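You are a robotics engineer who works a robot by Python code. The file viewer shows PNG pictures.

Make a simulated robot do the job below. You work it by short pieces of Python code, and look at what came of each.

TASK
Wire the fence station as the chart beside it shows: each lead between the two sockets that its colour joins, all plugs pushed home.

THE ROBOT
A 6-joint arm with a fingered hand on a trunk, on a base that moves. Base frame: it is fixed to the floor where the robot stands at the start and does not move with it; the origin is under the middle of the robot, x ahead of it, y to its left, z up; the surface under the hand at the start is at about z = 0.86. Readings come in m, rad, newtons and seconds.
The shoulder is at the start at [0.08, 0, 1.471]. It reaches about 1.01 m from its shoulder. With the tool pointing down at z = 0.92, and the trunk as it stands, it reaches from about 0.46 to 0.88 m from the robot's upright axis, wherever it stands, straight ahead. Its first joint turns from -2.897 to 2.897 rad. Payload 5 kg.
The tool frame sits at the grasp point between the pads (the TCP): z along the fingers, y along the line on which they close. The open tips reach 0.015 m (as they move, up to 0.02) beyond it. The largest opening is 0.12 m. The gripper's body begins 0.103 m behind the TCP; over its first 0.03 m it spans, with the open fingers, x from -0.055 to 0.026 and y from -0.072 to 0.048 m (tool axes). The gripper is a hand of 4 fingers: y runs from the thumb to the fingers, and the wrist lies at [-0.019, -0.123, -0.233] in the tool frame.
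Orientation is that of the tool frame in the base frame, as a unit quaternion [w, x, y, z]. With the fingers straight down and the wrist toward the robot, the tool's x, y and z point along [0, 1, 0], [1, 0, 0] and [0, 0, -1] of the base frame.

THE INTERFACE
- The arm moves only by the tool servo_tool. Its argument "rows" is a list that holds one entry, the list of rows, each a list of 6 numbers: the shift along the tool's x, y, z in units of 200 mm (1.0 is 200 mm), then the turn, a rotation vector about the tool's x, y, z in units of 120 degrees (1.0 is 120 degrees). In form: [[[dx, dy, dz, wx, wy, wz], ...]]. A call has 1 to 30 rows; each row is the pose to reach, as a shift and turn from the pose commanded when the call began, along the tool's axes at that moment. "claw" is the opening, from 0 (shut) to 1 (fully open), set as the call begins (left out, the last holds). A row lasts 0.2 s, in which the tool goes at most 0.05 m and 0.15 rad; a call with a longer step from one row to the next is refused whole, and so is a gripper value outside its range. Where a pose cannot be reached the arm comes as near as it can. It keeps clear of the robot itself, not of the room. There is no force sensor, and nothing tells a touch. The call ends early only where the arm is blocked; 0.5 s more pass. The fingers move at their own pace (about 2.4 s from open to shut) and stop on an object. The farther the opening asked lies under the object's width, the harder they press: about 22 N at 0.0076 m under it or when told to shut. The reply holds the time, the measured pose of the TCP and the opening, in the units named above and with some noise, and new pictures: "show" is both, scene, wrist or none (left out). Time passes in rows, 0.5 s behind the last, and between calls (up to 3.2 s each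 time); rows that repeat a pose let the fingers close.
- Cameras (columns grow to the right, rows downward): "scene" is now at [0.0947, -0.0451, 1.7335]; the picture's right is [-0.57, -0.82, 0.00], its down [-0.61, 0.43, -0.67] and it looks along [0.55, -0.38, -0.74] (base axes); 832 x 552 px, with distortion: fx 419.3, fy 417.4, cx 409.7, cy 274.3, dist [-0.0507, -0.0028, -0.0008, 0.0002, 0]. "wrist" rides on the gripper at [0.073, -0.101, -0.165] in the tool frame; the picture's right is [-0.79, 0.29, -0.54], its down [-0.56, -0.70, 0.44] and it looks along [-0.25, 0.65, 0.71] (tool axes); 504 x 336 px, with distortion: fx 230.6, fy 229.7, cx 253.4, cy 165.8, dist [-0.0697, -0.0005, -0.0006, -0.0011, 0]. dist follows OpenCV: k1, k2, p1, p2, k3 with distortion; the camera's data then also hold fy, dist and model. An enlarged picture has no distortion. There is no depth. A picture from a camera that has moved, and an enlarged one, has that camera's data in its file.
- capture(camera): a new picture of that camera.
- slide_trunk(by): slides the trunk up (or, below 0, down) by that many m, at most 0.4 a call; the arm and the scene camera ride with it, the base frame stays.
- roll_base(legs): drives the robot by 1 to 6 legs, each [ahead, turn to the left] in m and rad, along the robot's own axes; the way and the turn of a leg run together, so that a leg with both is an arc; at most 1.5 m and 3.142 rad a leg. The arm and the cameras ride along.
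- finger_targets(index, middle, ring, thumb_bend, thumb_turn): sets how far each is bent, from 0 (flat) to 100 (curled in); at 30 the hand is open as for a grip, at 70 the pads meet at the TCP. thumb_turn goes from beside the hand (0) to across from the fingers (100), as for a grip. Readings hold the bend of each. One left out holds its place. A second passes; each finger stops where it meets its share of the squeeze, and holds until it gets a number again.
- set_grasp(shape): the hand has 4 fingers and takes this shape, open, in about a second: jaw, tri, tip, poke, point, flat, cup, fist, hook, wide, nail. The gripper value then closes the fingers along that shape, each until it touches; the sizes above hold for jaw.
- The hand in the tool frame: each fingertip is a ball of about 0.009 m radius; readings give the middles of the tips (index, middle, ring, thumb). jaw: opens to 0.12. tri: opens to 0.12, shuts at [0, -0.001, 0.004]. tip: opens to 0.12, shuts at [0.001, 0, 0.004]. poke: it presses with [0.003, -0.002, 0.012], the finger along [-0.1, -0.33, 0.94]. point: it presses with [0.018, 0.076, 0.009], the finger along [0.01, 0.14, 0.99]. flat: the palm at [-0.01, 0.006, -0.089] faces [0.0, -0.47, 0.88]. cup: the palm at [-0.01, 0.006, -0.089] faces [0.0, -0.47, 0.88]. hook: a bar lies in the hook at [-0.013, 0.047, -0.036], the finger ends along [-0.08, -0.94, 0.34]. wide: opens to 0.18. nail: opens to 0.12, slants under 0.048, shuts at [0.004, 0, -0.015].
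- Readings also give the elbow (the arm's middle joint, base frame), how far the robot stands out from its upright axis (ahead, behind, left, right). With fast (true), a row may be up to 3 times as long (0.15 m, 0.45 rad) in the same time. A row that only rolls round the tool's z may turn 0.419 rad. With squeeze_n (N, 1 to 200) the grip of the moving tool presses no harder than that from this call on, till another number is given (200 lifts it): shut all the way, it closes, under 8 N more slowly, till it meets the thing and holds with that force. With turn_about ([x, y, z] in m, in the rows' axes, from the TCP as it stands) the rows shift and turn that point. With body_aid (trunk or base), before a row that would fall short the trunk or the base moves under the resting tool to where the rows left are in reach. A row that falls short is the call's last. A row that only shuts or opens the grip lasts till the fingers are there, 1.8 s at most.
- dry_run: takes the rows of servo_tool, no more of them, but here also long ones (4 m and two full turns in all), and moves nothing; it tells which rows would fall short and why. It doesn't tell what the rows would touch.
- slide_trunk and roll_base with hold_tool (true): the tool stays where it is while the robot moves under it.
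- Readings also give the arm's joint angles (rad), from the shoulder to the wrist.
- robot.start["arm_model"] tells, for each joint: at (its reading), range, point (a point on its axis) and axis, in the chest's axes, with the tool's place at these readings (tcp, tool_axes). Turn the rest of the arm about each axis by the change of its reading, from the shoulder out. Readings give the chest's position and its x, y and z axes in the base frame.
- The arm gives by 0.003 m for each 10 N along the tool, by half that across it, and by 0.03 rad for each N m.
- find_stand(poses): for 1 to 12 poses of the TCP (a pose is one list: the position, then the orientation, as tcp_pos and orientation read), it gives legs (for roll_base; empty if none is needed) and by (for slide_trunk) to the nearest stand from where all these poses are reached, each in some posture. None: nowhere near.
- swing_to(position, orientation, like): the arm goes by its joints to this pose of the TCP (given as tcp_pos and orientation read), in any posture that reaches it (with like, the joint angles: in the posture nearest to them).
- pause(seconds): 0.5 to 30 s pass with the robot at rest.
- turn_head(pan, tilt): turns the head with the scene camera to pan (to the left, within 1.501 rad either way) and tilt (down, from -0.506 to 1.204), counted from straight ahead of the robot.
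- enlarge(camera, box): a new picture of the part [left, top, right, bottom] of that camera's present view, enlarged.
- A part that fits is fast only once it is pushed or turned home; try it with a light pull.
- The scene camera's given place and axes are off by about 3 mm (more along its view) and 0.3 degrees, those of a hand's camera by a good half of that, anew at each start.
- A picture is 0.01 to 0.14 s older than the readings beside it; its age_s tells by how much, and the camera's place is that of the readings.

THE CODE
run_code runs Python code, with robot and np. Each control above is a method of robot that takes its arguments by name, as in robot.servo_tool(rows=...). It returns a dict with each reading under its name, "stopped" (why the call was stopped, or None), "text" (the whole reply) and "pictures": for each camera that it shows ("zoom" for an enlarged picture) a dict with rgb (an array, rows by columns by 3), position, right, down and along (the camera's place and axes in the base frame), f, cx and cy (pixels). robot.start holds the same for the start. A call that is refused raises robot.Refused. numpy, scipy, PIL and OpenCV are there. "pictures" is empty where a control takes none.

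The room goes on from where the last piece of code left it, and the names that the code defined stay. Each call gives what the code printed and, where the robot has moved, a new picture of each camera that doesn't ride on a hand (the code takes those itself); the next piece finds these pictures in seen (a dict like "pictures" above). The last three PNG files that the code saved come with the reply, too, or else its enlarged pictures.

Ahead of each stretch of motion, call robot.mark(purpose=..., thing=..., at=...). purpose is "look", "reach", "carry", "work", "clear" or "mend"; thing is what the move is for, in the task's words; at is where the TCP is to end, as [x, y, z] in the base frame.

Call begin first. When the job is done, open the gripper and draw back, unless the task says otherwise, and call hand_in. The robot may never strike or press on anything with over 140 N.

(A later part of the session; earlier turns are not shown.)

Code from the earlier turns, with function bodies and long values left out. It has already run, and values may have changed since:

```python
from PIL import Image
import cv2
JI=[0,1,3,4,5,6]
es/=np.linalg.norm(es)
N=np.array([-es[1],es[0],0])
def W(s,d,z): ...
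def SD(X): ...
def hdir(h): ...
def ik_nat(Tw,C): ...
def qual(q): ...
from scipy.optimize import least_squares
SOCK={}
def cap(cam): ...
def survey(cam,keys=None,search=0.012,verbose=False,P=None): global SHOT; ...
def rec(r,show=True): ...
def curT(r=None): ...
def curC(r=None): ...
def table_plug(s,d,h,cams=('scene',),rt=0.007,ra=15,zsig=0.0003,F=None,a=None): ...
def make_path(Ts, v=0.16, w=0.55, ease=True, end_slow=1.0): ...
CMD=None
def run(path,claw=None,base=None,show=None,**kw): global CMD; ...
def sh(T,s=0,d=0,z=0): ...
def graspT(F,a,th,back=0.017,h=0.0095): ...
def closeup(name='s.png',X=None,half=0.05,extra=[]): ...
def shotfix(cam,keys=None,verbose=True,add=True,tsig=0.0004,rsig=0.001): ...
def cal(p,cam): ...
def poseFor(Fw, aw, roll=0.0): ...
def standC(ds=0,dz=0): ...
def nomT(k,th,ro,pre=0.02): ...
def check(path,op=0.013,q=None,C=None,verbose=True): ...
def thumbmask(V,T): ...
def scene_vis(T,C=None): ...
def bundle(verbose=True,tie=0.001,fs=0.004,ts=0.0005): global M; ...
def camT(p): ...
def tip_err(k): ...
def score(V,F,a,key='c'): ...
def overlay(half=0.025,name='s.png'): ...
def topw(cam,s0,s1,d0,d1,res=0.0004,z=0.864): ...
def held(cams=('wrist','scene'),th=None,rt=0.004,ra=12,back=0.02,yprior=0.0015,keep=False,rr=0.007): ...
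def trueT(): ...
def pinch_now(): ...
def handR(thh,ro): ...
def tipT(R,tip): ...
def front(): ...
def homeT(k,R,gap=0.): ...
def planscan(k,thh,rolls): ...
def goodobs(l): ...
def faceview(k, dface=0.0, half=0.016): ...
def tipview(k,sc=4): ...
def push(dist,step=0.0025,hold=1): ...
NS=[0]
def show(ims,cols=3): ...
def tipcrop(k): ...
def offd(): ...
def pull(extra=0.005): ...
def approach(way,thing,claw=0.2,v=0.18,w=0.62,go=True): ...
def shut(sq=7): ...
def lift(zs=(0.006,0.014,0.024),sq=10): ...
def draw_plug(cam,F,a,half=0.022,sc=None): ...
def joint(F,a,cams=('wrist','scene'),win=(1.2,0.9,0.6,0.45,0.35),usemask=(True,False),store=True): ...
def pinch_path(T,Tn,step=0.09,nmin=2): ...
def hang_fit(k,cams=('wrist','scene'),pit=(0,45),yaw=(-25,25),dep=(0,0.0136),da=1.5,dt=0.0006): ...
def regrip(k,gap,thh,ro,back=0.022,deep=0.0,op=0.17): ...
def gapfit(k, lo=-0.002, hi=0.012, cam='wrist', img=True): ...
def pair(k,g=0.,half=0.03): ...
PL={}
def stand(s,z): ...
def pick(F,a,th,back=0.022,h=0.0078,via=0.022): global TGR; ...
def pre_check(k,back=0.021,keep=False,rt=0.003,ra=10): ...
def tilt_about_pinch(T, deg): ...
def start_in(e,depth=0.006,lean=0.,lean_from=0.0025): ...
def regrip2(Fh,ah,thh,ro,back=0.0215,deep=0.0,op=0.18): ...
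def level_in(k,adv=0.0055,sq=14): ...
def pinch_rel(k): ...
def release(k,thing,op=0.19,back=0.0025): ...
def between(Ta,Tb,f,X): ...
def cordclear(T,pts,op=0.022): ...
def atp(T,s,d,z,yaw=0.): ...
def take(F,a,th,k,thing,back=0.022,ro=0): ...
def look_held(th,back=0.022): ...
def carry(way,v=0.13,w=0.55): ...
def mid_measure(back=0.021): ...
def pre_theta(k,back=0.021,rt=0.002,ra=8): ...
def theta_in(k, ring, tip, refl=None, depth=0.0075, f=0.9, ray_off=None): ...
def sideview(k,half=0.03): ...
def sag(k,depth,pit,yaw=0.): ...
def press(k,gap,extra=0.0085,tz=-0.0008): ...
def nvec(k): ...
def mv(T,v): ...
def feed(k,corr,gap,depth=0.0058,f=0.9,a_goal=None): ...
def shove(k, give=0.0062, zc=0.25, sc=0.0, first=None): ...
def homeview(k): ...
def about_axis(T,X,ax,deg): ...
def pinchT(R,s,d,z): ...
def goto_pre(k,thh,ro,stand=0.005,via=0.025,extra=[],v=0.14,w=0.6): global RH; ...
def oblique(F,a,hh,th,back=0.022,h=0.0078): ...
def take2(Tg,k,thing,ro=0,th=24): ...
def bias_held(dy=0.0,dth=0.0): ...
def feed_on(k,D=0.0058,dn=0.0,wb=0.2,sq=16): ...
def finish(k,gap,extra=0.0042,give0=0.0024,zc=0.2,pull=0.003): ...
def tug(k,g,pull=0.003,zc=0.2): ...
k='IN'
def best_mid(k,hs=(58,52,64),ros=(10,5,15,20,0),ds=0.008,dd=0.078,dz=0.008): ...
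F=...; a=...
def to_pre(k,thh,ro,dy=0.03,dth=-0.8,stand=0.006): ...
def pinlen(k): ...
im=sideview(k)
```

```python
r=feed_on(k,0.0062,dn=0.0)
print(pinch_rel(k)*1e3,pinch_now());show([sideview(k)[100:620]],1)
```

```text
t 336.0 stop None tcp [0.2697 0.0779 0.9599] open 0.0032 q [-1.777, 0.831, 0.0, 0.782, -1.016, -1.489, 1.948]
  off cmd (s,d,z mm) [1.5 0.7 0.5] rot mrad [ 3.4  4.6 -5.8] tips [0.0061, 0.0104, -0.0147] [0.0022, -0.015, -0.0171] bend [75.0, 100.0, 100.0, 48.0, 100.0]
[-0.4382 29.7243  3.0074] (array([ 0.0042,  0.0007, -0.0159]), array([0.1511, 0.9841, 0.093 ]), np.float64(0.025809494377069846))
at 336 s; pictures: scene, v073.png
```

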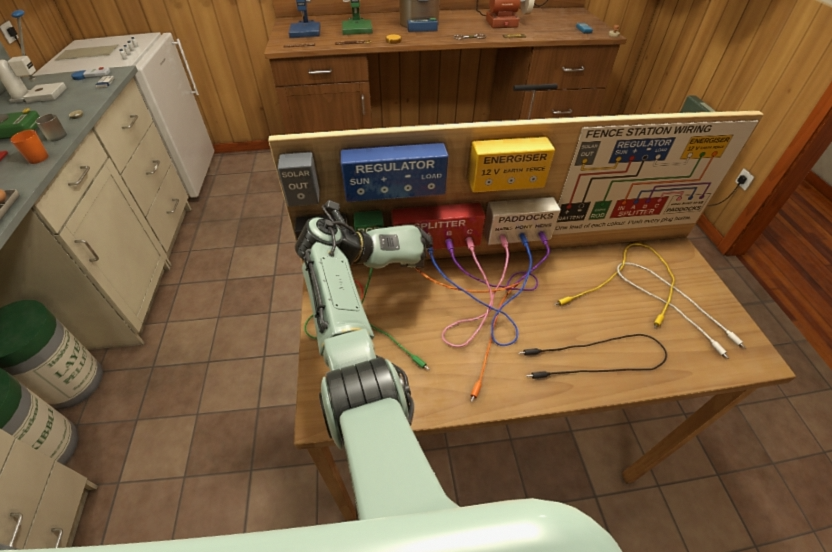

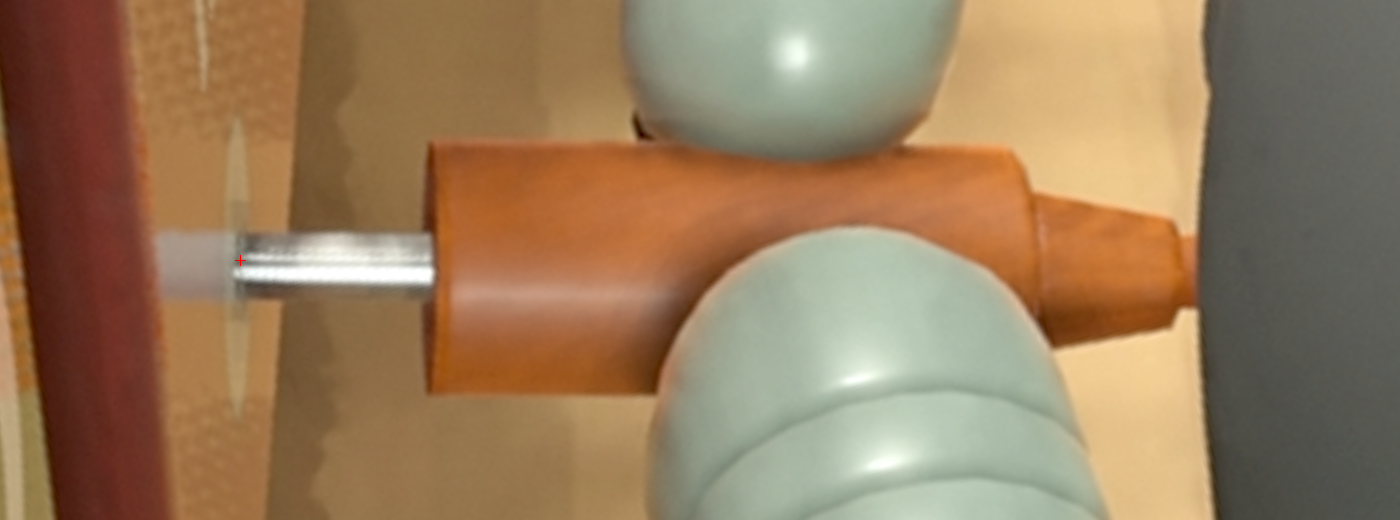

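```python
import inspect
show([sideview('IN')]+pair('IN',0.0096),2)
```

```text
at 336 s; pictures: none, as the robot has not moved
```

```python
show([sideview('IN')]+pair('IN',0.0096),2)
import os; print(os.getcwd(),NS, sorted(f for f in os.listdir('.') if f.endswith('.png'))[-5:])
```

```text
/workdir/runs/start0 [75] ['z2.png', 'z3.png', 'z4.png', 'z5.png', 'z6.png']
at 336 s; pictures: none, as the robot has not moved
```

View /workdir/runs/start0/v075.png

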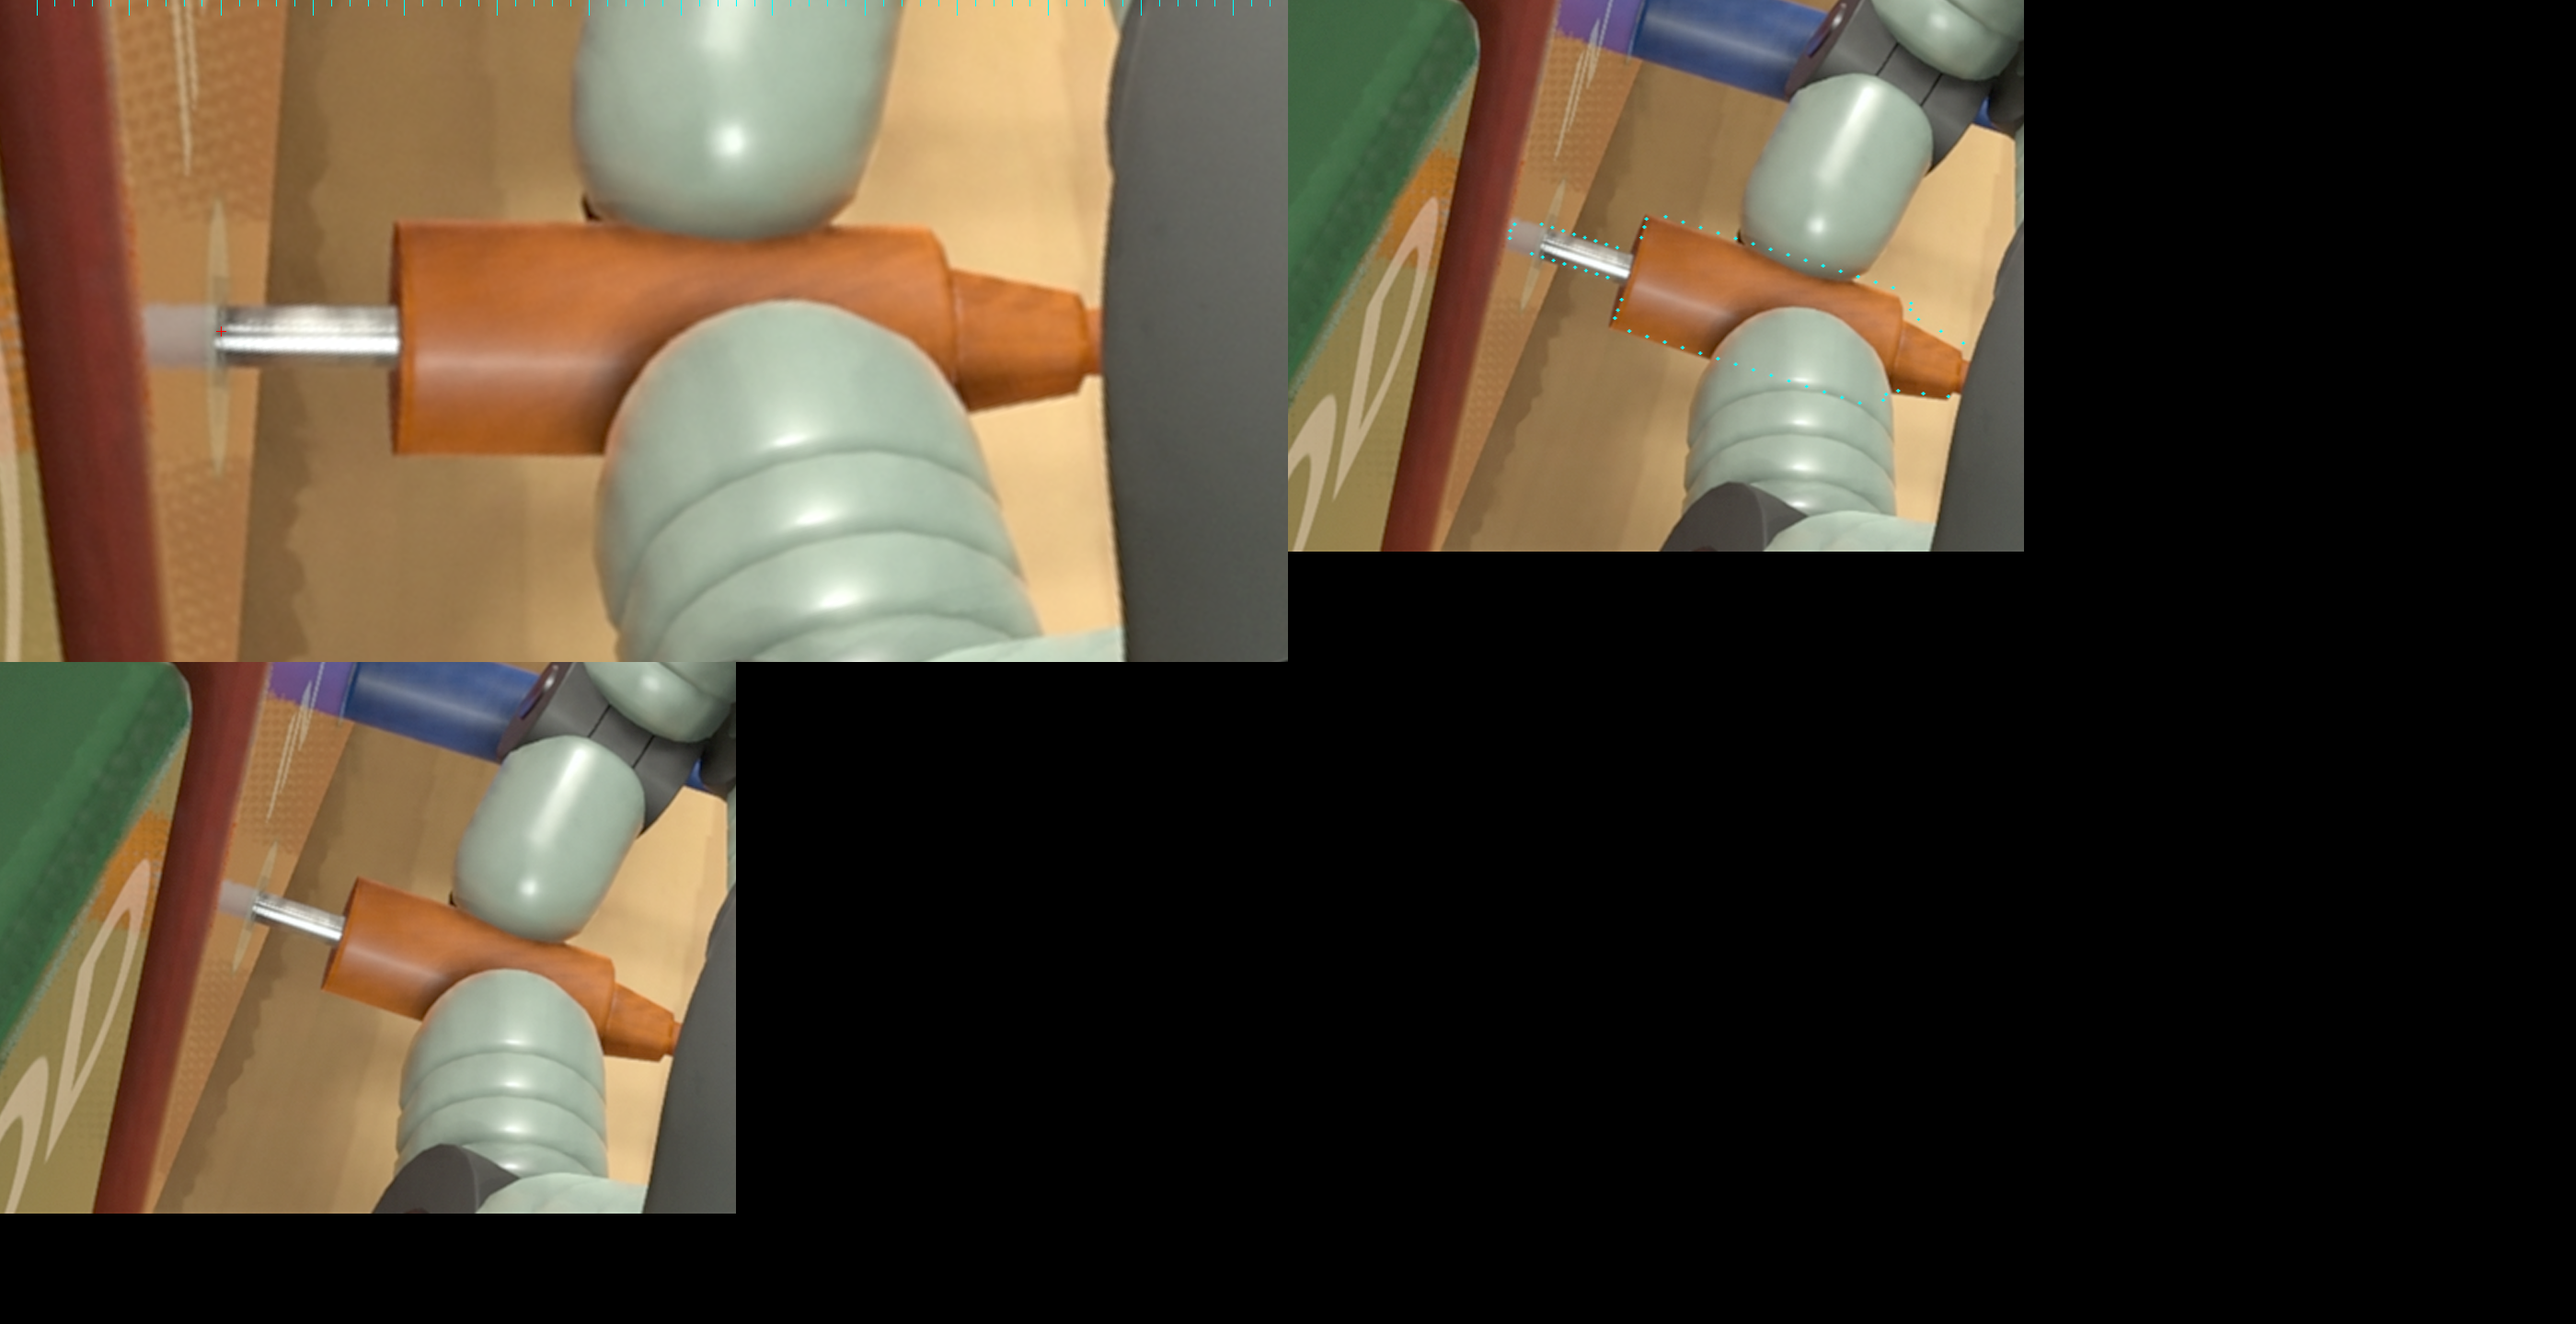

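```python
k='IN'
robot.mark(purpose='work',thing='orange lead plug into IN',at=sh(curT(),d=0.018)[:3,3].tolist())
Fh,ah=sag(k,0.0042,3); Tn=regrip2(Fh,ah,25,-17,back=0.0375,deep=-0.0018,op=0.16)
print(pinch_now(),np.round(pinch_rel(k)*1e3,1))
show([sideview(k)],1);print(NS)
```

```text
rows 3 ik err 0.0000 margin 0.52 elbow 0.84 step 0.08 forearm 0.179 q [-1.78  0.71  0.99 -1.   -1.47  1.85] {'table': (0.092, 11, 2), 'board': (0.0583, 18, 0), 'box': (0.0223, 18, 0), 'plug': (0.0071, 2, 0)}
t 338.2 stop None tcp [0.27   0.093  0.9565] open 0.0203 q [-1.775, 0.714, 0.0, 0.993, -1.004, -1.471, 1.845]
  off cmd (s,d,z mm) [ 3.8 -0.1  2.8] rot mrad [-1.5 -0.8  4.8] tips [0.0044, 0.0197, -0.014] [0.0028, -0.0202, -0.0169] bend [72.0, 93.0, 95.0, 48.0, 100.0]
 pinch [-0.4 46.   0.3] goal [-0.5 46.9 -0.7]
(array([ 0.0036,  0.0027, -0.0154]), array([0.04  , 0.9966, 0.0724]), np.float64(0.040037232671602065)) [-0.4 46.   0.3]
[76]
at 338 s; pictures: scene, v076.png
```

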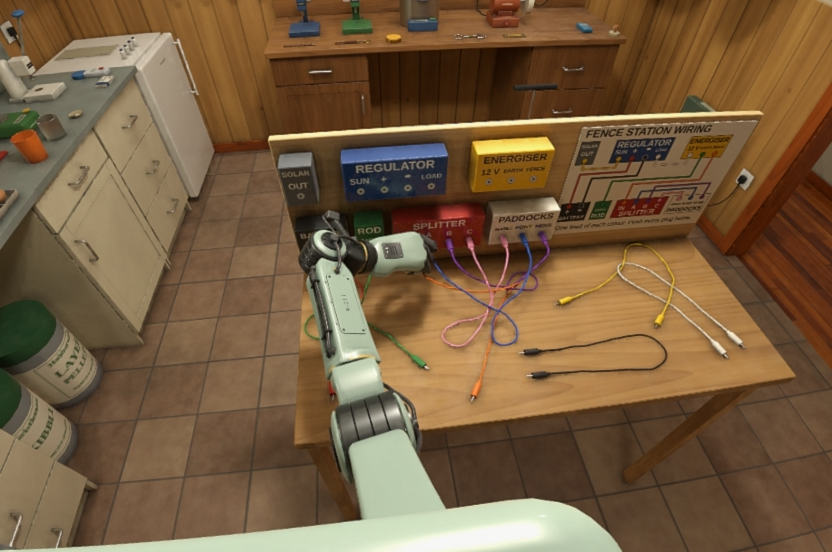

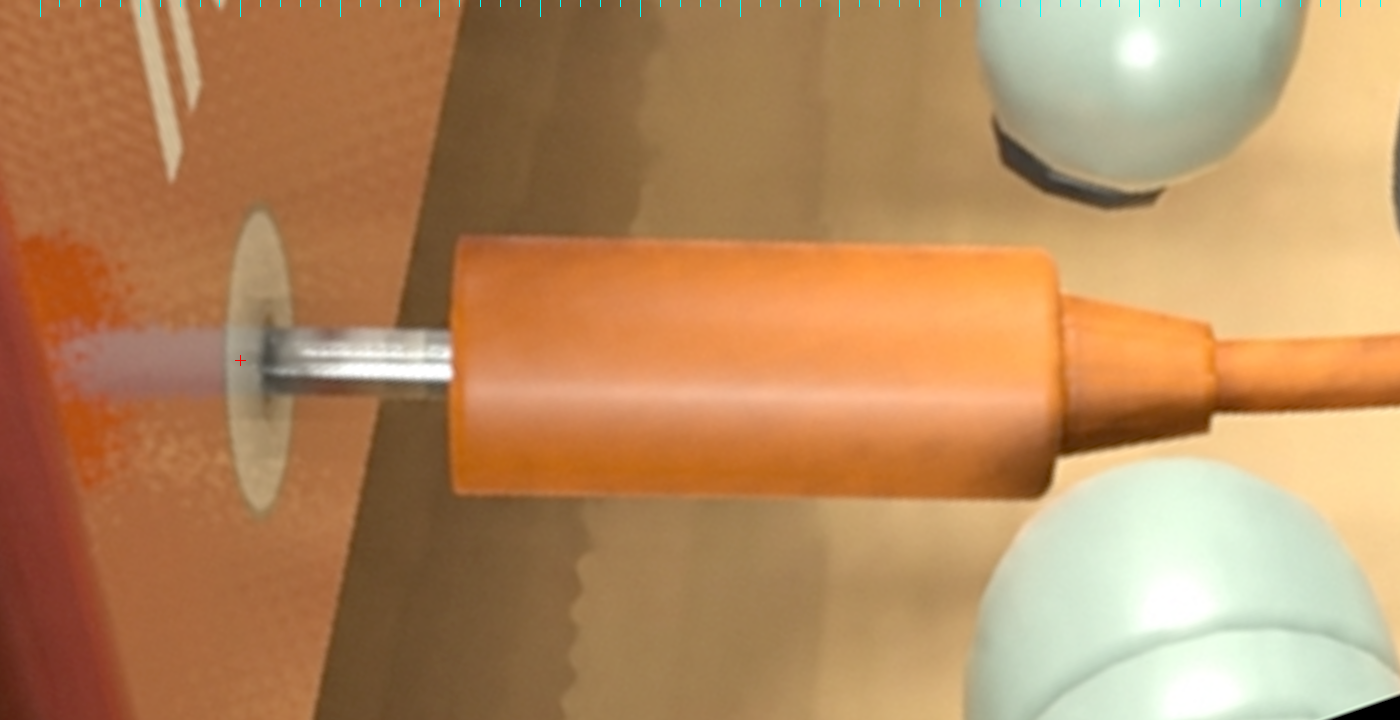

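```python
print(np.round([nvec(k)[0]@es,nvec(k)[0][2]],2),np.round([nvec(k)[1]@es,nvec(k)[1][2]],2))
Fh,ah,dp=hang_fit(k,cams=('wrist',),pit=(0,12),yaw=(-6,6),dep=(0.0025,0.005),da=0.75,dt=0.0004)
print(np.round((SD(Fh-0.0345*ah)-SD(SOCK[k]))*1e3,1))
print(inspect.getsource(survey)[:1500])
closeup('s.png',SOCK[k]-0.03*N,0.04)
```

```text
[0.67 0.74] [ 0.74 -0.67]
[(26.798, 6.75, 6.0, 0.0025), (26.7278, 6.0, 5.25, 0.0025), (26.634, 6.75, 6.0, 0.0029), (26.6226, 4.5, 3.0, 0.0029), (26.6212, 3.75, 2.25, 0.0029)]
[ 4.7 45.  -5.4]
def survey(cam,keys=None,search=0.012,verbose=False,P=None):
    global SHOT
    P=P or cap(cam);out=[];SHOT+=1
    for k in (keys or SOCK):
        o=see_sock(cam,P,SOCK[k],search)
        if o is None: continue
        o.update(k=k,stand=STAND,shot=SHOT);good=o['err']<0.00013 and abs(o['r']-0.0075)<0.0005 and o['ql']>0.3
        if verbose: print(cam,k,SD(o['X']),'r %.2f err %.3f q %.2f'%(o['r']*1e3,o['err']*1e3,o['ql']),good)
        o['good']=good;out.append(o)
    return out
at 338 s; pictures: s.png
```

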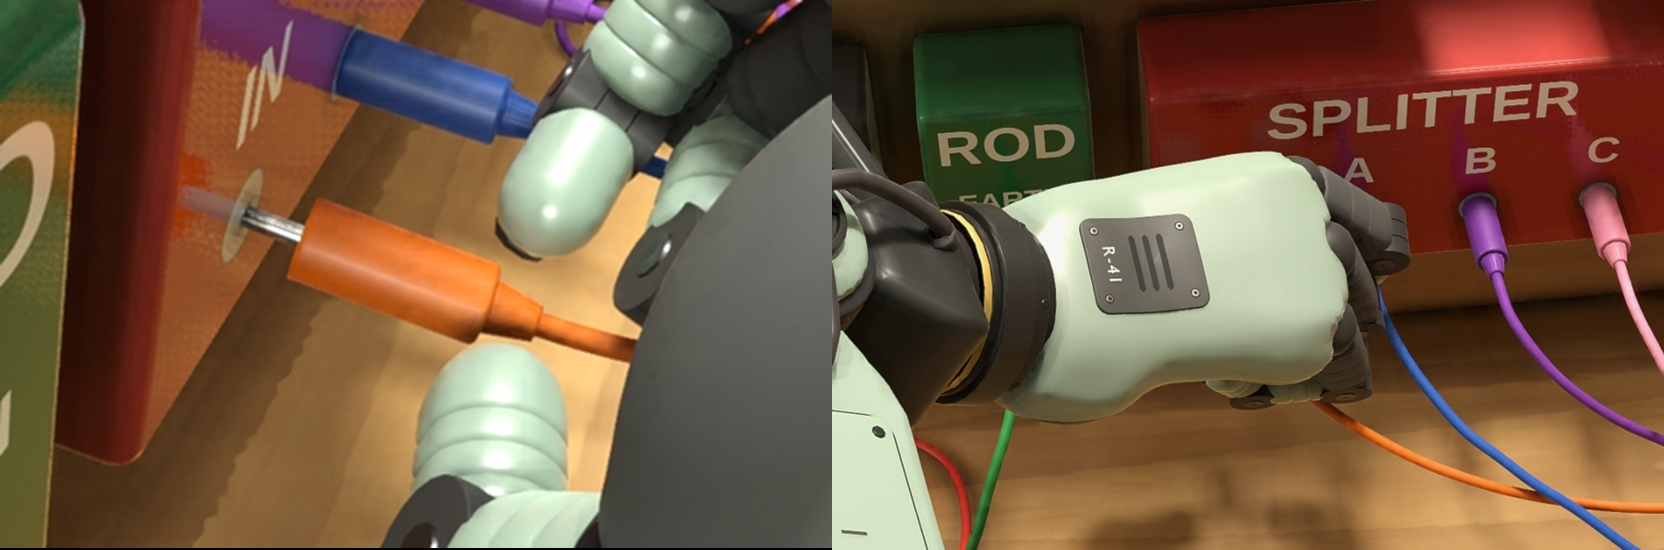

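```python
def taper(k,x0,x1,nrep=3):
    out=[]
    for _ in range(nrep):
        c=sideview(k).astype(np.float32);c=cv2.GaussianBlur(c,(0,0),1.5);g=np.linalg.norm(np.gradient(c,axis=0),axis=2)
        xs=np.arange(int(240+x0*20),int(240+x1*20),10);U=[];L=[]
        for x in xs:
            col=g[:,x-4:x+5].mean(1)
            for lst,(a,b) in((U,(190,290)),(L,(440,540))):
                i=a+np.argmax(col[a:b]);w=col[i-5:i+6]-0.4*col[i];w=np.maximum(w,0);lst.append(i+(w*np.arange(-5,6)).sum()/w.sum())
        U=np.array(U);L=np.array(L);t=(xs-240)/20
        def rf(y):
            s=least_squares(lambda p:p[0]+p[1]*t-y,np.polyfit(t,y,1)[::-1],loss='soft_l1',f_scale=0.5);return s.x
        pu,pl=rf(U),rf(L);P=cal(cap('wrist'),'wrist');r=SOCK[k]-P['position'];rng=np.linalg.norm(r-N*(r@N))*1e3
        w=pl-pu;out.append([np.degrees(-w[1]/w[0]*rng),np.degrees(-(pl[1]+pu[1])/2/20),w[0]/20,(360-(pl[0]+pu[0])/2)/20])
    out=np.mean(out,0);print(' rear away from camera %.1f deg, rear toward n %.1f deg, width %.2f, n at face %.2f'%tuple(out),'range %.0f'%rng);return out
tp=taper(k,12,38)
```

```text
rear away from camera 10.5 deg, rear toward n -1.0 deg, width 13.09, n at face 0.00 range 194
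at 338 s; pictures: 2936_zoom.png, 2939_zoom.png, 2942_zoom.png
```

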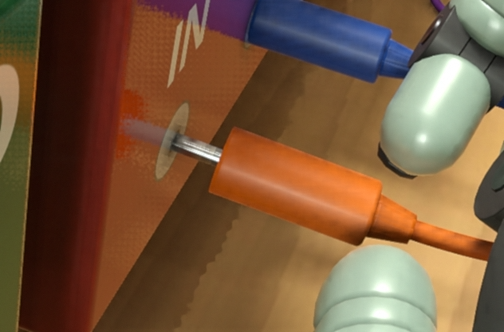

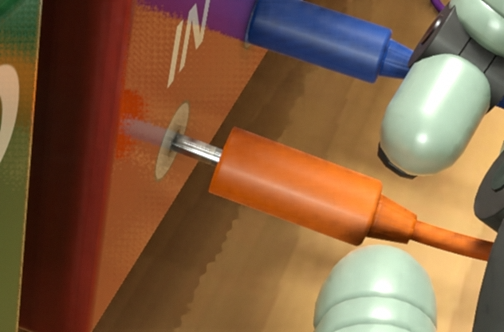

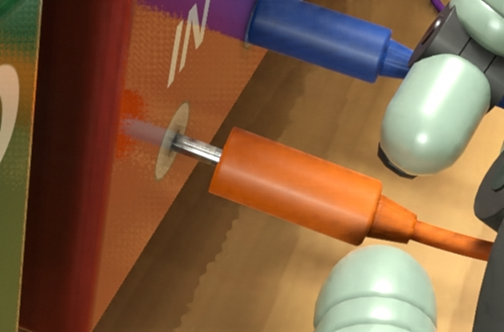

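```python
Tb=CMD
r=run([sh(Tb,s=0.0024,d=0.0016,z=-0.002),sh(Tb,s=0.003,d=0.002,z=-0.0025),sh(Tb,s=0.003,d=0.002,z=-0.0025)],base=CMD,claw=0.0,squeeze_n=12)
print(pinch_now(),np.round(pinch_rel(k)*1e3,1))
show([sideview(k)],1)
```

```text
t 339.2 stop None tcp [0.2719 0.0959 0.9542] open 0.0006 q [-1.77, 0.705, 0.0, 1.004, -1.004, -1.471, 1.841]
  off cmd (s,d,z mm) [2.7 0.8 3. ] rot mrad [-3.8 -1.   6.3] tips [0.0057, 0.0091, -0.0126] [0.0025, -0.014, -0.0164] bend [75.0, 93.0, 95.0, 49.0, 100.0]
(array([ 0.0041,  0.0006, -0.0145]), array([0.1354, 0.9776, 0.1608]), np.float64(0.023628161164170186)) [ 4.4 48.9 -0.9]
at 339 s; pictures: scene, v077.png
```

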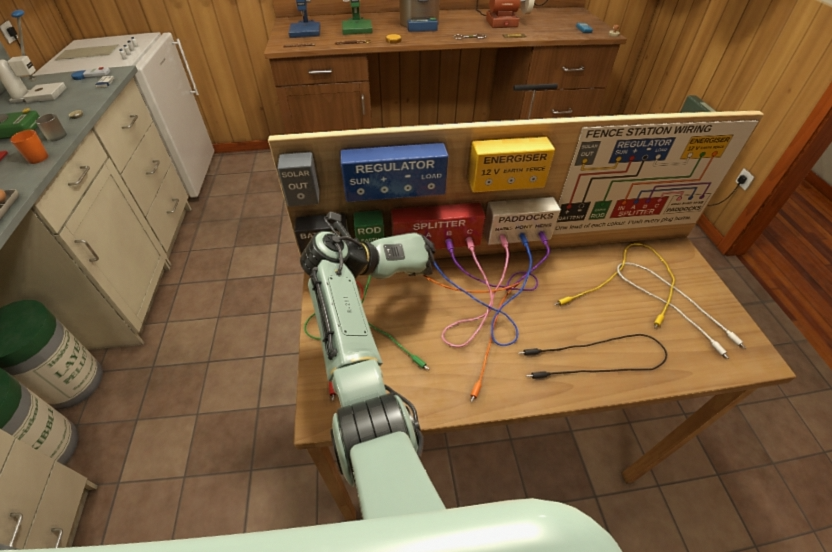

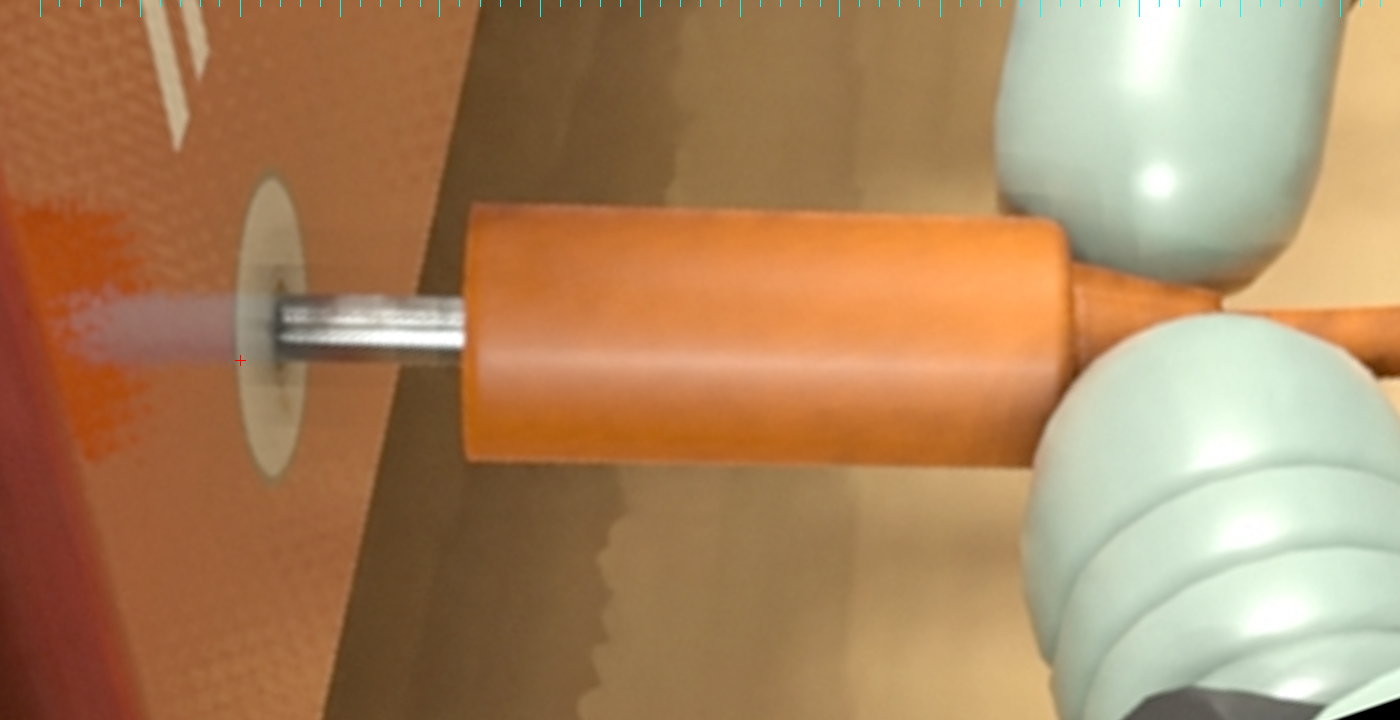

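```python
Tb=CMD
r=run([sh(Tb,d=-0.007*x,s=-0.0029*f,z=0.0036*f) for x,f in((0.1,0.45),(0.35,0.85),(0.68,1),(1,1))],base=CMD,claw=0.0,squeeze_n=14)
print(pinch_now(),np.round(pinch_rel(k)*1e3,1))
show([sideview(k)],1)
```

```text
t 340.5 stop None tcp [0.2716 0.092  0.9572] open 0.0002 q [-1.772, 0.726, 0.0, 0.97, -1.005, -1.471, 1.852]
  off cmd (s,d,z mm) [5.2 4.  2.4] rot mrad [-3.2 -4.  12.2] tips [0.0076, 0.0078, -0.0141] [0.0028, -0.0127, -0.0151] bend [75.0, 100.0, 100.0, 49.0, 100.0]
(array([ 0.0052,  0.0006, -0.0146]), array([0.2277, 0.9726, 0.0474]), np.float64(0.021078187777890202)) [ 1.2 44.   0.6]
at 340 s; pictures: scene, v078.png
```

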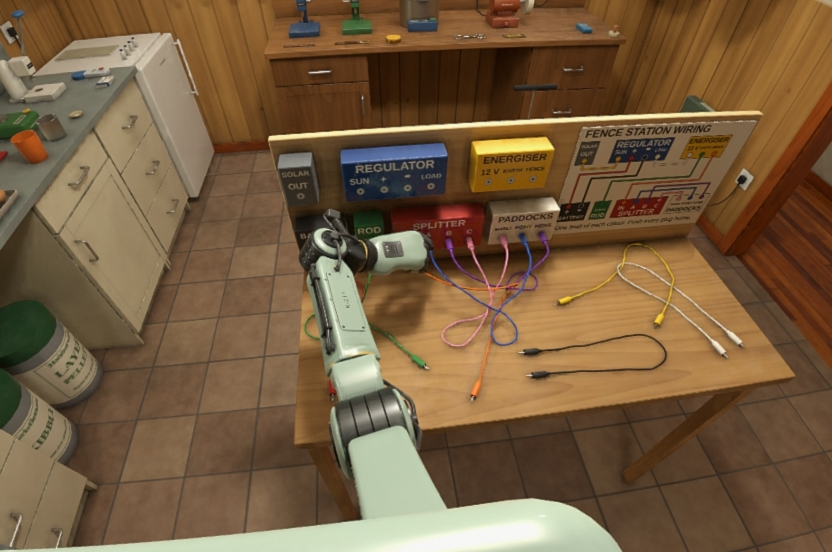

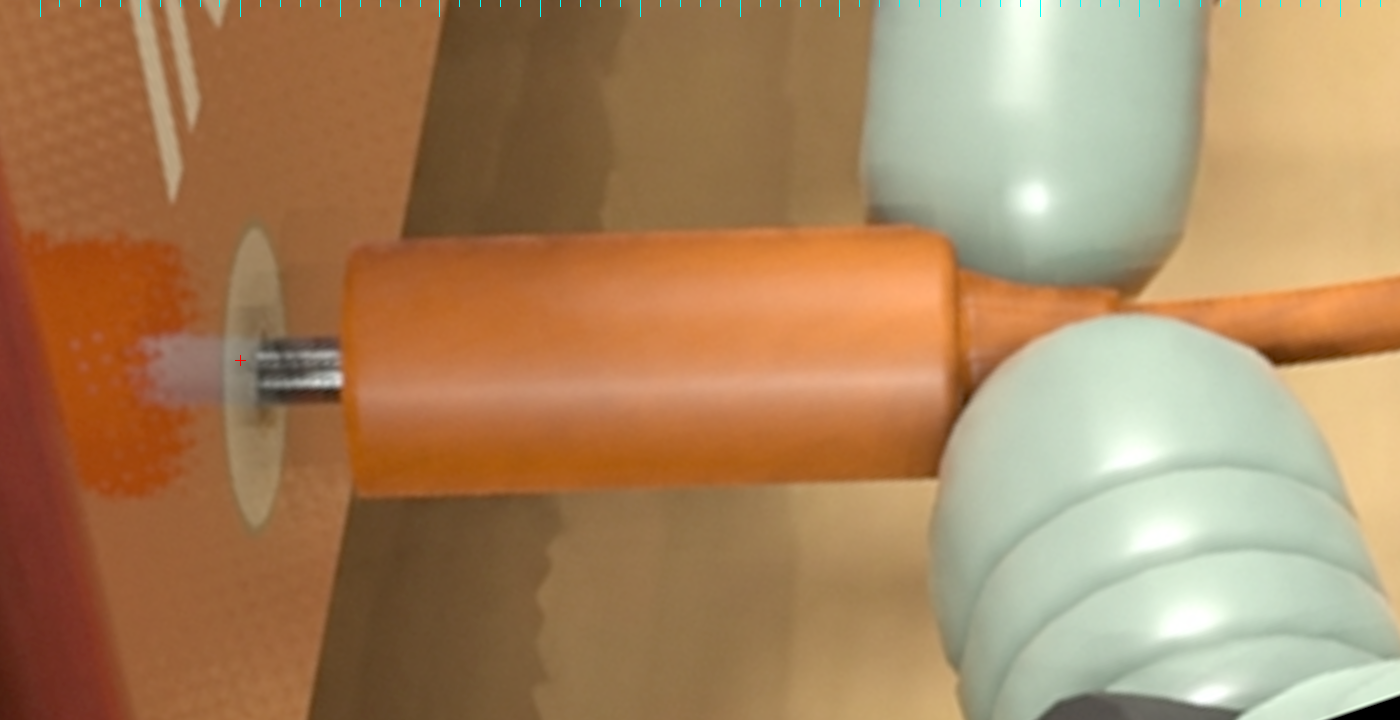

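```python
n_,_=nvec(k);CMD=mv(CMD,-0.0008*n_)
g=finish(k,0.0048);im=sideview(k)
if g>0.005: tug(k,g)
show([cv2.resize(x,None,fx=0.6,fy=0.6,interpolation=cv2.INTER_AREA) for x in (im,sideview(k))],2)
```

```text
t 341.6 stop None tcp [0.2734 0.0856 0.9564] open 0.0002 q [-1.77, 0.749, 0.0, 0.923, -1.009, -1.459, 1.876]
  off cmd (s,d,z mm) [7.6 6.5 3.1] rot mrad [-5.7 -1.9 14.2] tips [0.0101, 0.0075, -0.014] [0.0028, -0.0127, -0.0151] bend [75.0, 100.0, 100.0, 49.0, 100.0]
 pinch [ 4.2 39.   1. ] give 6.4 tips 21.5
t 342.5 stop None tcp [0.2731 0.0883 0.9576] open 0.0002 q [-1.772, 0.73, 0.0, 0.969, -1.005, -1.468, 1.854]
  off cmd (s,d,z mm) [ 7.3 -0.1  3. ] rot mrad [-2.2  0.5  9. ] tips [0.0089, 0.008, -0.0131] [0.0028, -0.0127, -0.0151] bend [75.0, 100.0, 100.0, 50.0, 100.0]
 pinch [ 2.5 40.5  0.8]
at 342 s; pictures: scene, v079.png
```

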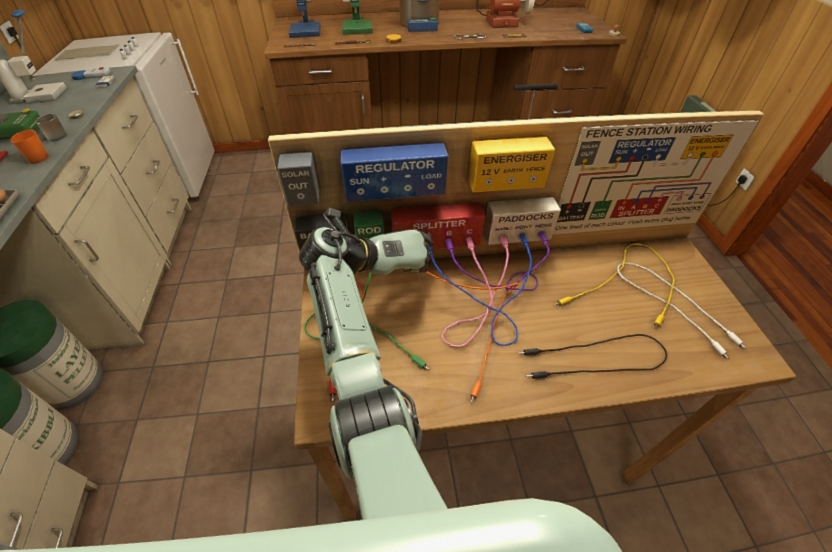

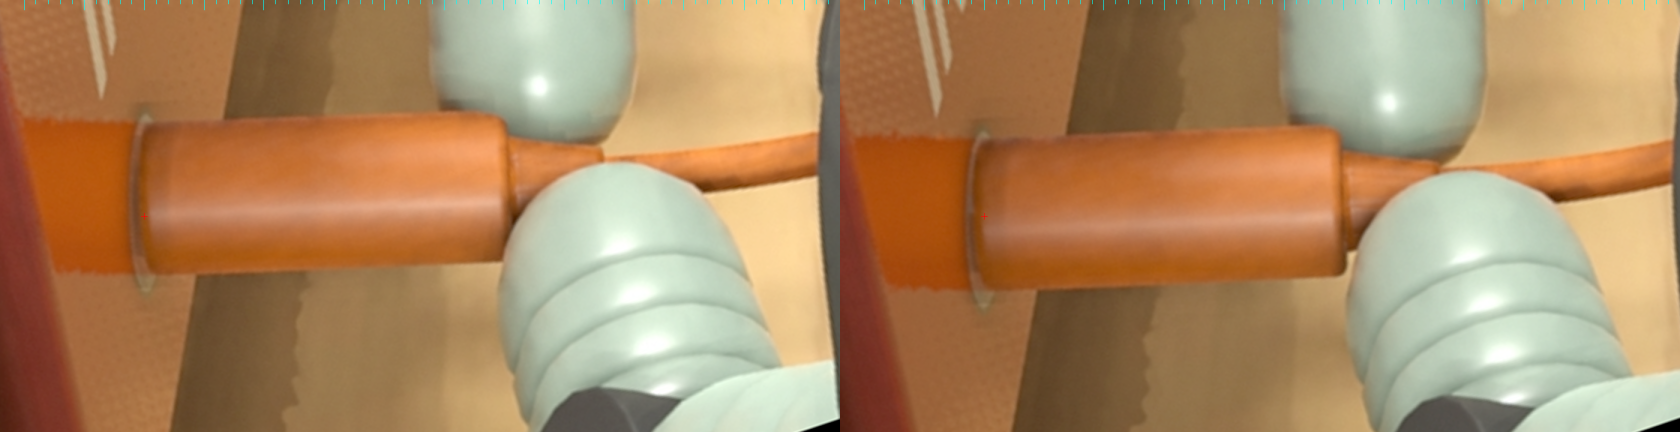

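```python
shotfix('scene',add=False)
Image.fromarray(topw('scene',0.15,0.75,0.02,0.45,res=0.0005)).save('t.png')
F,a,ims=table_plug(.361,.380,145);PL['O2']=(F,a)
F,a,ims2=table_plug(.2565,.300,-141);PL['G2']=(F,a)
print(SD(curC()[:3,:3]@[0.08,0,0]+curC()[:3,3]))
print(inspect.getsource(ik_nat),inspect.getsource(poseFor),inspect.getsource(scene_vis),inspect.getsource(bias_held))
```

```text
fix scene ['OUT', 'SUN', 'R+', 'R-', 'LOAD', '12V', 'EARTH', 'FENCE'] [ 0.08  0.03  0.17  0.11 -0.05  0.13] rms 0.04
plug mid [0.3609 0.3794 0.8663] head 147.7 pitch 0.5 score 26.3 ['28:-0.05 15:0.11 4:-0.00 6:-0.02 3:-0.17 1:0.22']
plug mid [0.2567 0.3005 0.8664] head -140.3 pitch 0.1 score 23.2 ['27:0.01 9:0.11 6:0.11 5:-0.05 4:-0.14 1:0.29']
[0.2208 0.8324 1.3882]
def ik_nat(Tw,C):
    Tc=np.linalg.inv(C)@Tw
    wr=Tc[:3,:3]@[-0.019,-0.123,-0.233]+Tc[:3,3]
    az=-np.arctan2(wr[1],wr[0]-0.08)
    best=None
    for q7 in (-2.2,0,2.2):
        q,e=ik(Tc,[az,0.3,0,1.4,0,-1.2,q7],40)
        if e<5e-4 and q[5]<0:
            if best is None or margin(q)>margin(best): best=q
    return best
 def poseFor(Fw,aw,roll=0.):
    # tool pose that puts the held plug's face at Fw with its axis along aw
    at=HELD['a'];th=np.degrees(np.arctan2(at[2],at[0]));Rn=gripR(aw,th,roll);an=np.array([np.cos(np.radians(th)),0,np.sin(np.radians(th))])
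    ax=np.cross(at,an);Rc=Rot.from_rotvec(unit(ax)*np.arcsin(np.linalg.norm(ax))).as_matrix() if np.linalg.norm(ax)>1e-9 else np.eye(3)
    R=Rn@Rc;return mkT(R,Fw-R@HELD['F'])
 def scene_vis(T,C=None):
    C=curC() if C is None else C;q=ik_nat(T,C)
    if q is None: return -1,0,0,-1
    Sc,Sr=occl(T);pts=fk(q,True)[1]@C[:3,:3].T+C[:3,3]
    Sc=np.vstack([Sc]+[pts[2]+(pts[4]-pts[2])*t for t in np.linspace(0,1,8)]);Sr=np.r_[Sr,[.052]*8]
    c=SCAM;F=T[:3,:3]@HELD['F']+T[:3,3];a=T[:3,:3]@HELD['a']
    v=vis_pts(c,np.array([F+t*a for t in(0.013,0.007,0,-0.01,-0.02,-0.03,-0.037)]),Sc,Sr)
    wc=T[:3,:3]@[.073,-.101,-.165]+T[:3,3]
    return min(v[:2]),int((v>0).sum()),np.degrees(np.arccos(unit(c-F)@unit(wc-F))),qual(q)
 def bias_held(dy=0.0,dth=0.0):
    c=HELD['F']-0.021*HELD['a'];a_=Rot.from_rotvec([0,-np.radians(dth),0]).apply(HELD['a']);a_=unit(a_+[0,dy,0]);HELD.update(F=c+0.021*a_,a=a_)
at 342 s; pictures: t.png
```

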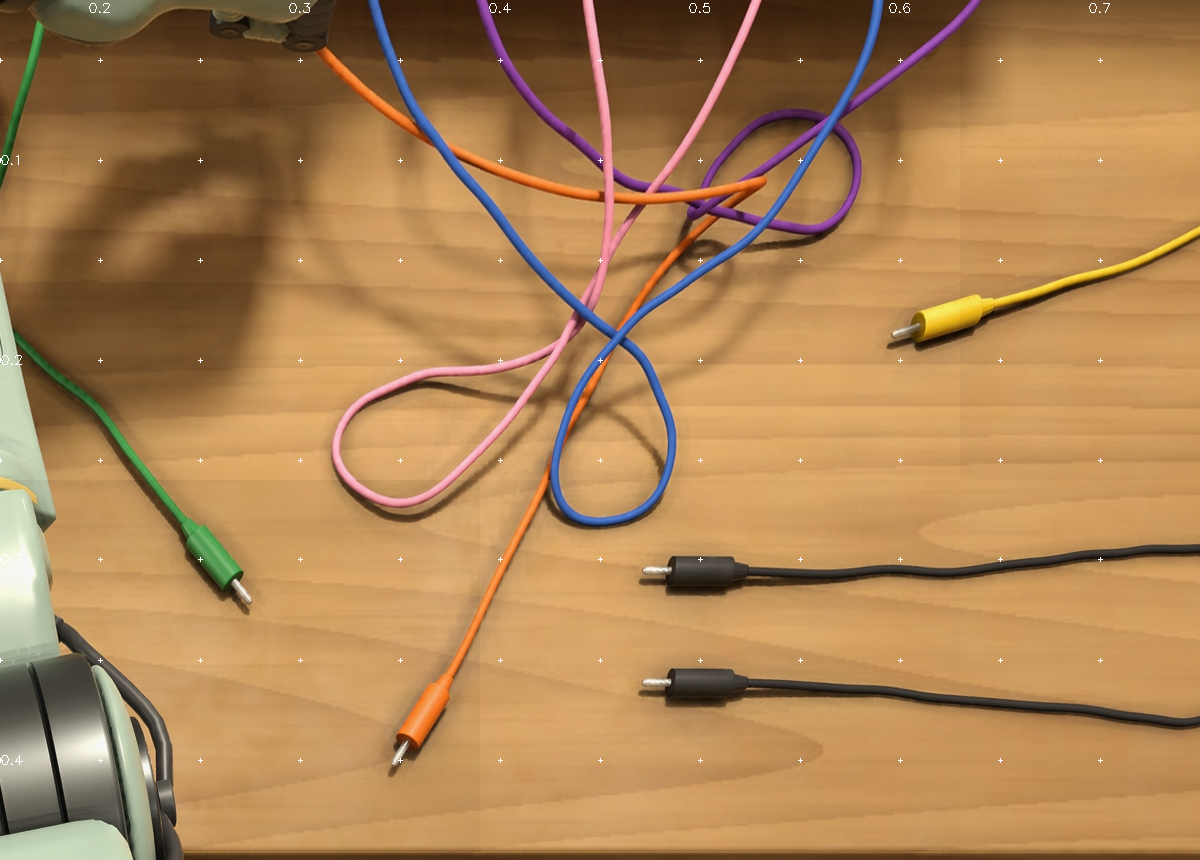

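```python
F,a=PL['O2']
for hh in (122,127,132,138,147):
    print(hh,[ '%d:%.2f'%(th,qual(ik_nat(oblique(F,a,hh,th),curC()))) for th in (20,24,28)],[ '%.2f'%qual(ik_nat(sh(oblique(F,a,hh,24),z=0.035),curC()))], np.round(ik_nat(oblique(F,a,hh,24),curC())[JI],2) if ik_nat(oblique(F,a,hh,24),curC()) is not None else None)
planscan('FENCE',24,(-10,0,10,20))
for ds,dz in((0,0.04),(0.1,0),(0.1,0.04),(-0.1,0),(0,-0.04)):
    C=standC(ds,dz);print(ds,dz,['%d:%.2f'%(hh,qual(ik_nat(oblique(F,a,hh,24),C))) for hh in(127,137,147)],'FENCE',['%.2f'%qual(ik_nat(nomT('FENCE',24,ro),C)) for ro in(0,10)])
```

```text
122 ['20:0.21', '24:0.19', '28:0.17'] ['0.12'] [-0.94  0.34  1.47  0.78 -1.82 -0.86]
127 ['20:0.17', '24:0.15', '28:0.13'] ['0.08'] [-0.95  0.37  1.41  0.77 -1.86 -0.93]
132 ['20:0.14', '24:0.11', '28:0.09'] ['0.04'] [-0.96  0.4   1.36  0.77 -1.89 -1.  ]
138 ['20:0.09', '24:0.07', '28:0.05'] ['0.00'] [-0.98  0.44  1.3   0.76 -1.94 -1.08]
147 ['20:0.03', '24:0.01', '28:-1.00'] ['-1.00'] [-1.01  0.5   1.2   0.73 -2.   -1.21]
24 -10 cam [0.388 0.068 1.288] {'board': (0.0631, 11), 'box': (0.0171, 11), 'plug': (0.1464, 11)} ik 0.55 0.52
24 0 cam [0.418 0.068 1.31 ] {'board': (0.0631, 11), 'box': (0.0171, 11), 'plug': (0.1483, 0)} ik 0.47 0.44
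24 10 cam [0.451 0.068 1.327] {'board': (0.0631, 11), 'box': (0.0171, 11), 'plug': (0.1447, 0)} ik 0.41 0.38
24 20 cam [0.486 0.068 1.337] {'board': (0.0631, 11), 'box': (0.0171, 11), 'plug': (0.1404, 2)} ik 0.37 0.33
0 0.04 ['127:0.23', '137:0.16', '147:0.10'] FENCE ['0.58', '0.53']
0.1 0 ['127:0.23', '137:0.14', '147:0.06'] FENCE ['0.40', '0.33']
0.1 0.04 ['127:0.31', '137:0.22', '147:0.15'] FENCE ['0.46', '0.40']
-0.1 0 ['127:0.14', '137:0.08', '147:0.04'] FENCE ['0.53', '0.40']
0 -0.04 ['127:0.07', '137:-1.00', '147:-1.00'] FENCE ['0.46', '0.40']
at 342 s; pictures: none, as the robot has not moved
```

```python
Fg,ag=PL['G2']
for ds,dz in((0,0),(0,0.03),(0,0.05),(0,0.08)):
    C=standC(ds,dz);print(ds,dz,'O2',['%d:%.2f'%(hh,qual(ik_nat(sh(oblique(F,a,hh,24),z=0.035),C))) for hh in(127,137,147)],'FENCE',['%.2f'%qual(ik_nat(nomT('FENCE',24,ro),C)) for ro in(0,10)],
      'G2',['%d:%.2f'%(hh,qual(ik_nat(oblique(Fg,ag,hh,150,0.024),C))) for hh in(-122,-130,-140)],'EARTH',['%.2f'%qual(ik_nat(nomT('EARTH',th,-22),C)) for th in(152,135)],
      'K2','%.2f'%qual(ik_nat(graspT(*PL['K2'],24),C)),'B-','%.2f'%qual(ik_nat(nomT('B-',24,0),C)),'R-','%.2f'%qual(ik_nat(nomT('R-',24,0),C)))
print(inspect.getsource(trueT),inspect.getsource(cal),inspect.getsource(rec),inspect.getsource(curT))
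```

```text
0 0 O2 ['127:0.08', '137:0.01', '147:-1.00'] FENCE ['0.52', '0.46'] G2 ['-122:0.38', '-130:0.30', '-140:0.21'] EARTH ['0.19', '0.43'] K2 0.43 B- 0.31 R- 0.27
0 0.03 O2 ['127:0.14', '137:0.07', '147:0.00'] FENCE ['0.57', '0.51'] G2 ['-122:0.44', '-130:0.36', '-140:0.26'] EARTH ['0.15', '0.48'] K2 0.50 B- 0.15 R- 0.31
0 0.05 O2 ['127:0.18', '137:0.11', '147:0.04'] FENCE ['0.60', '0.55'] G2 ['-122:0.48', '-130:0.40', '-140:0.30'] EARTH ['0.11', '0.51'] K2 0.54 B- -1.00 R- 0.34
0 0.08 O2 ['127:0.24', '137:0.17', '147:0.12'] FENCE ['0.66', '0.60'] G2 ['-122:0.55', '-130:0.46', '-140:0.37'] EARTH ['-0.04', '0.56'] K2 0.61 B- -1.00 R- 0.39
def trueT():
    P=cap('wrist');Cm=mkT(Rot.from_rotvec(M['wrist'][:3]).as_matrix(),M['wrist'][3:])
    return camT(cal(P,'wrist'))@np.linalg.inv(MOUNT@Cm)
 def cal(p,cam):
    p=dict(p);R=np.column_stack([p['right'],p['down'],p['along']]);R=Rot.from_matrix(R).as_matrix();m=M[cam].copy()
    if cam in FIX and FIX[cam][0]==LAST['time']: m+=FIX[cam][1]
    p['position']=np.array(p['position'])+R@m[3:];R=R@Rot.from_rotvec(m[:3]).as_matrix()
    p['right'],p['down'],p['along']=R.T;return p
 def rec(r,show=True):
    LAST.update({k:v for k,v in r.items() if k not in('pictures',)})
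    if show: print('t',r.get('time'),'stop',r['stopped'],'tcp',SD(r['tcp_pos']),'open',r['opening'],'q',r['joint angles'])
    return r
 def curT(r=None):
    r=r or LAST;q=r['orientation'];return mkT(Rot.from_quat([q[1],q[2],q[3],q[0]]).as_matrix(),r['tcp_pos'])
at 342 s; pictures: none, as the robot has not moved
```

```python
T0_,T1_=release('IN','orange lead plug in IN',op=0.17,back=0.0015)
F,a=PL['O2'];Th=sh(oblique(F,a,128,23),z=0.033)
way=[T0_,T1_,between(T1_,Th,0.2,W(.268,.175,1.0)),between(T1_,Th,0.65,W(.32,.32,.965)),Th]
path=make_path(way,v=0.18,w=0.62);ok,q=check(path,0.024)
if ok:
    robot.mark(purpose='reach',thing='orange lead, second plug',at=Th[:3,3].tolist());run(path,base=T0_,claw=0.195)
    shotfix('scene',add=False,verbose=False)
    F2,a2,ims=table_plug(0,0,0,cams=('wrist',),rt=0.004,ra=8,F=F,a=a);show(ims,2)
```

```text
t 343.4 stop None tcp [0.27   0.0859 0.9571] open 0.0217 q [-1.772, 0.733, 0.0, 0.962, -1.005, -1.464, 1.852]
  off cmd (s,d,z mm) [ 4.2 -1.   2.5] rot mrad [-1.1 -0.5  2.9] tips [0.0037, 0.0199, -0.015] [0.0032, -0.0209, -0.0176] bend [72.0, 93.0, 95.0, 48.0, 100.0]
rows 22 ik err 0.0001 margin 0.08 elbow 0.99 step 0.24 forearm 0.145 q [-0.95  0.38  1.5   0.79 -1.92 -0.88] {'table': (0.0358, 2, 21), 'board': (0.0735, 18, 0), 'box': (0.0325, 0, 0), 'plug': (0.0085, 0, 0)}
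t 348.3 stop None tcp [0.3659 0.3788 0.8861] open 0.0229 q [-0.946, 0.382, 0.0, 1.499, 0.789, -1.927, -0.88]
  off cmd (s,d,z mm) [3.2 2.6 1.7] rot mrad [-0.9 -1.3  5. ] tips [0.0041, 0.0209, -0.0149] [0.0032, -0.0209, -0.0176] bend [72.0, 93.0, 95.0, 48.0, 100.0]
plug mid [0.3608 0.3778 0.8664] head 148.7 pitch -0.2 score 19.8 ['23:0.00 4:-0.17 4:0.02 4:-0.03 2:-0.18 1:0.15']
at 348 s; pictures: scene, v080.png
```

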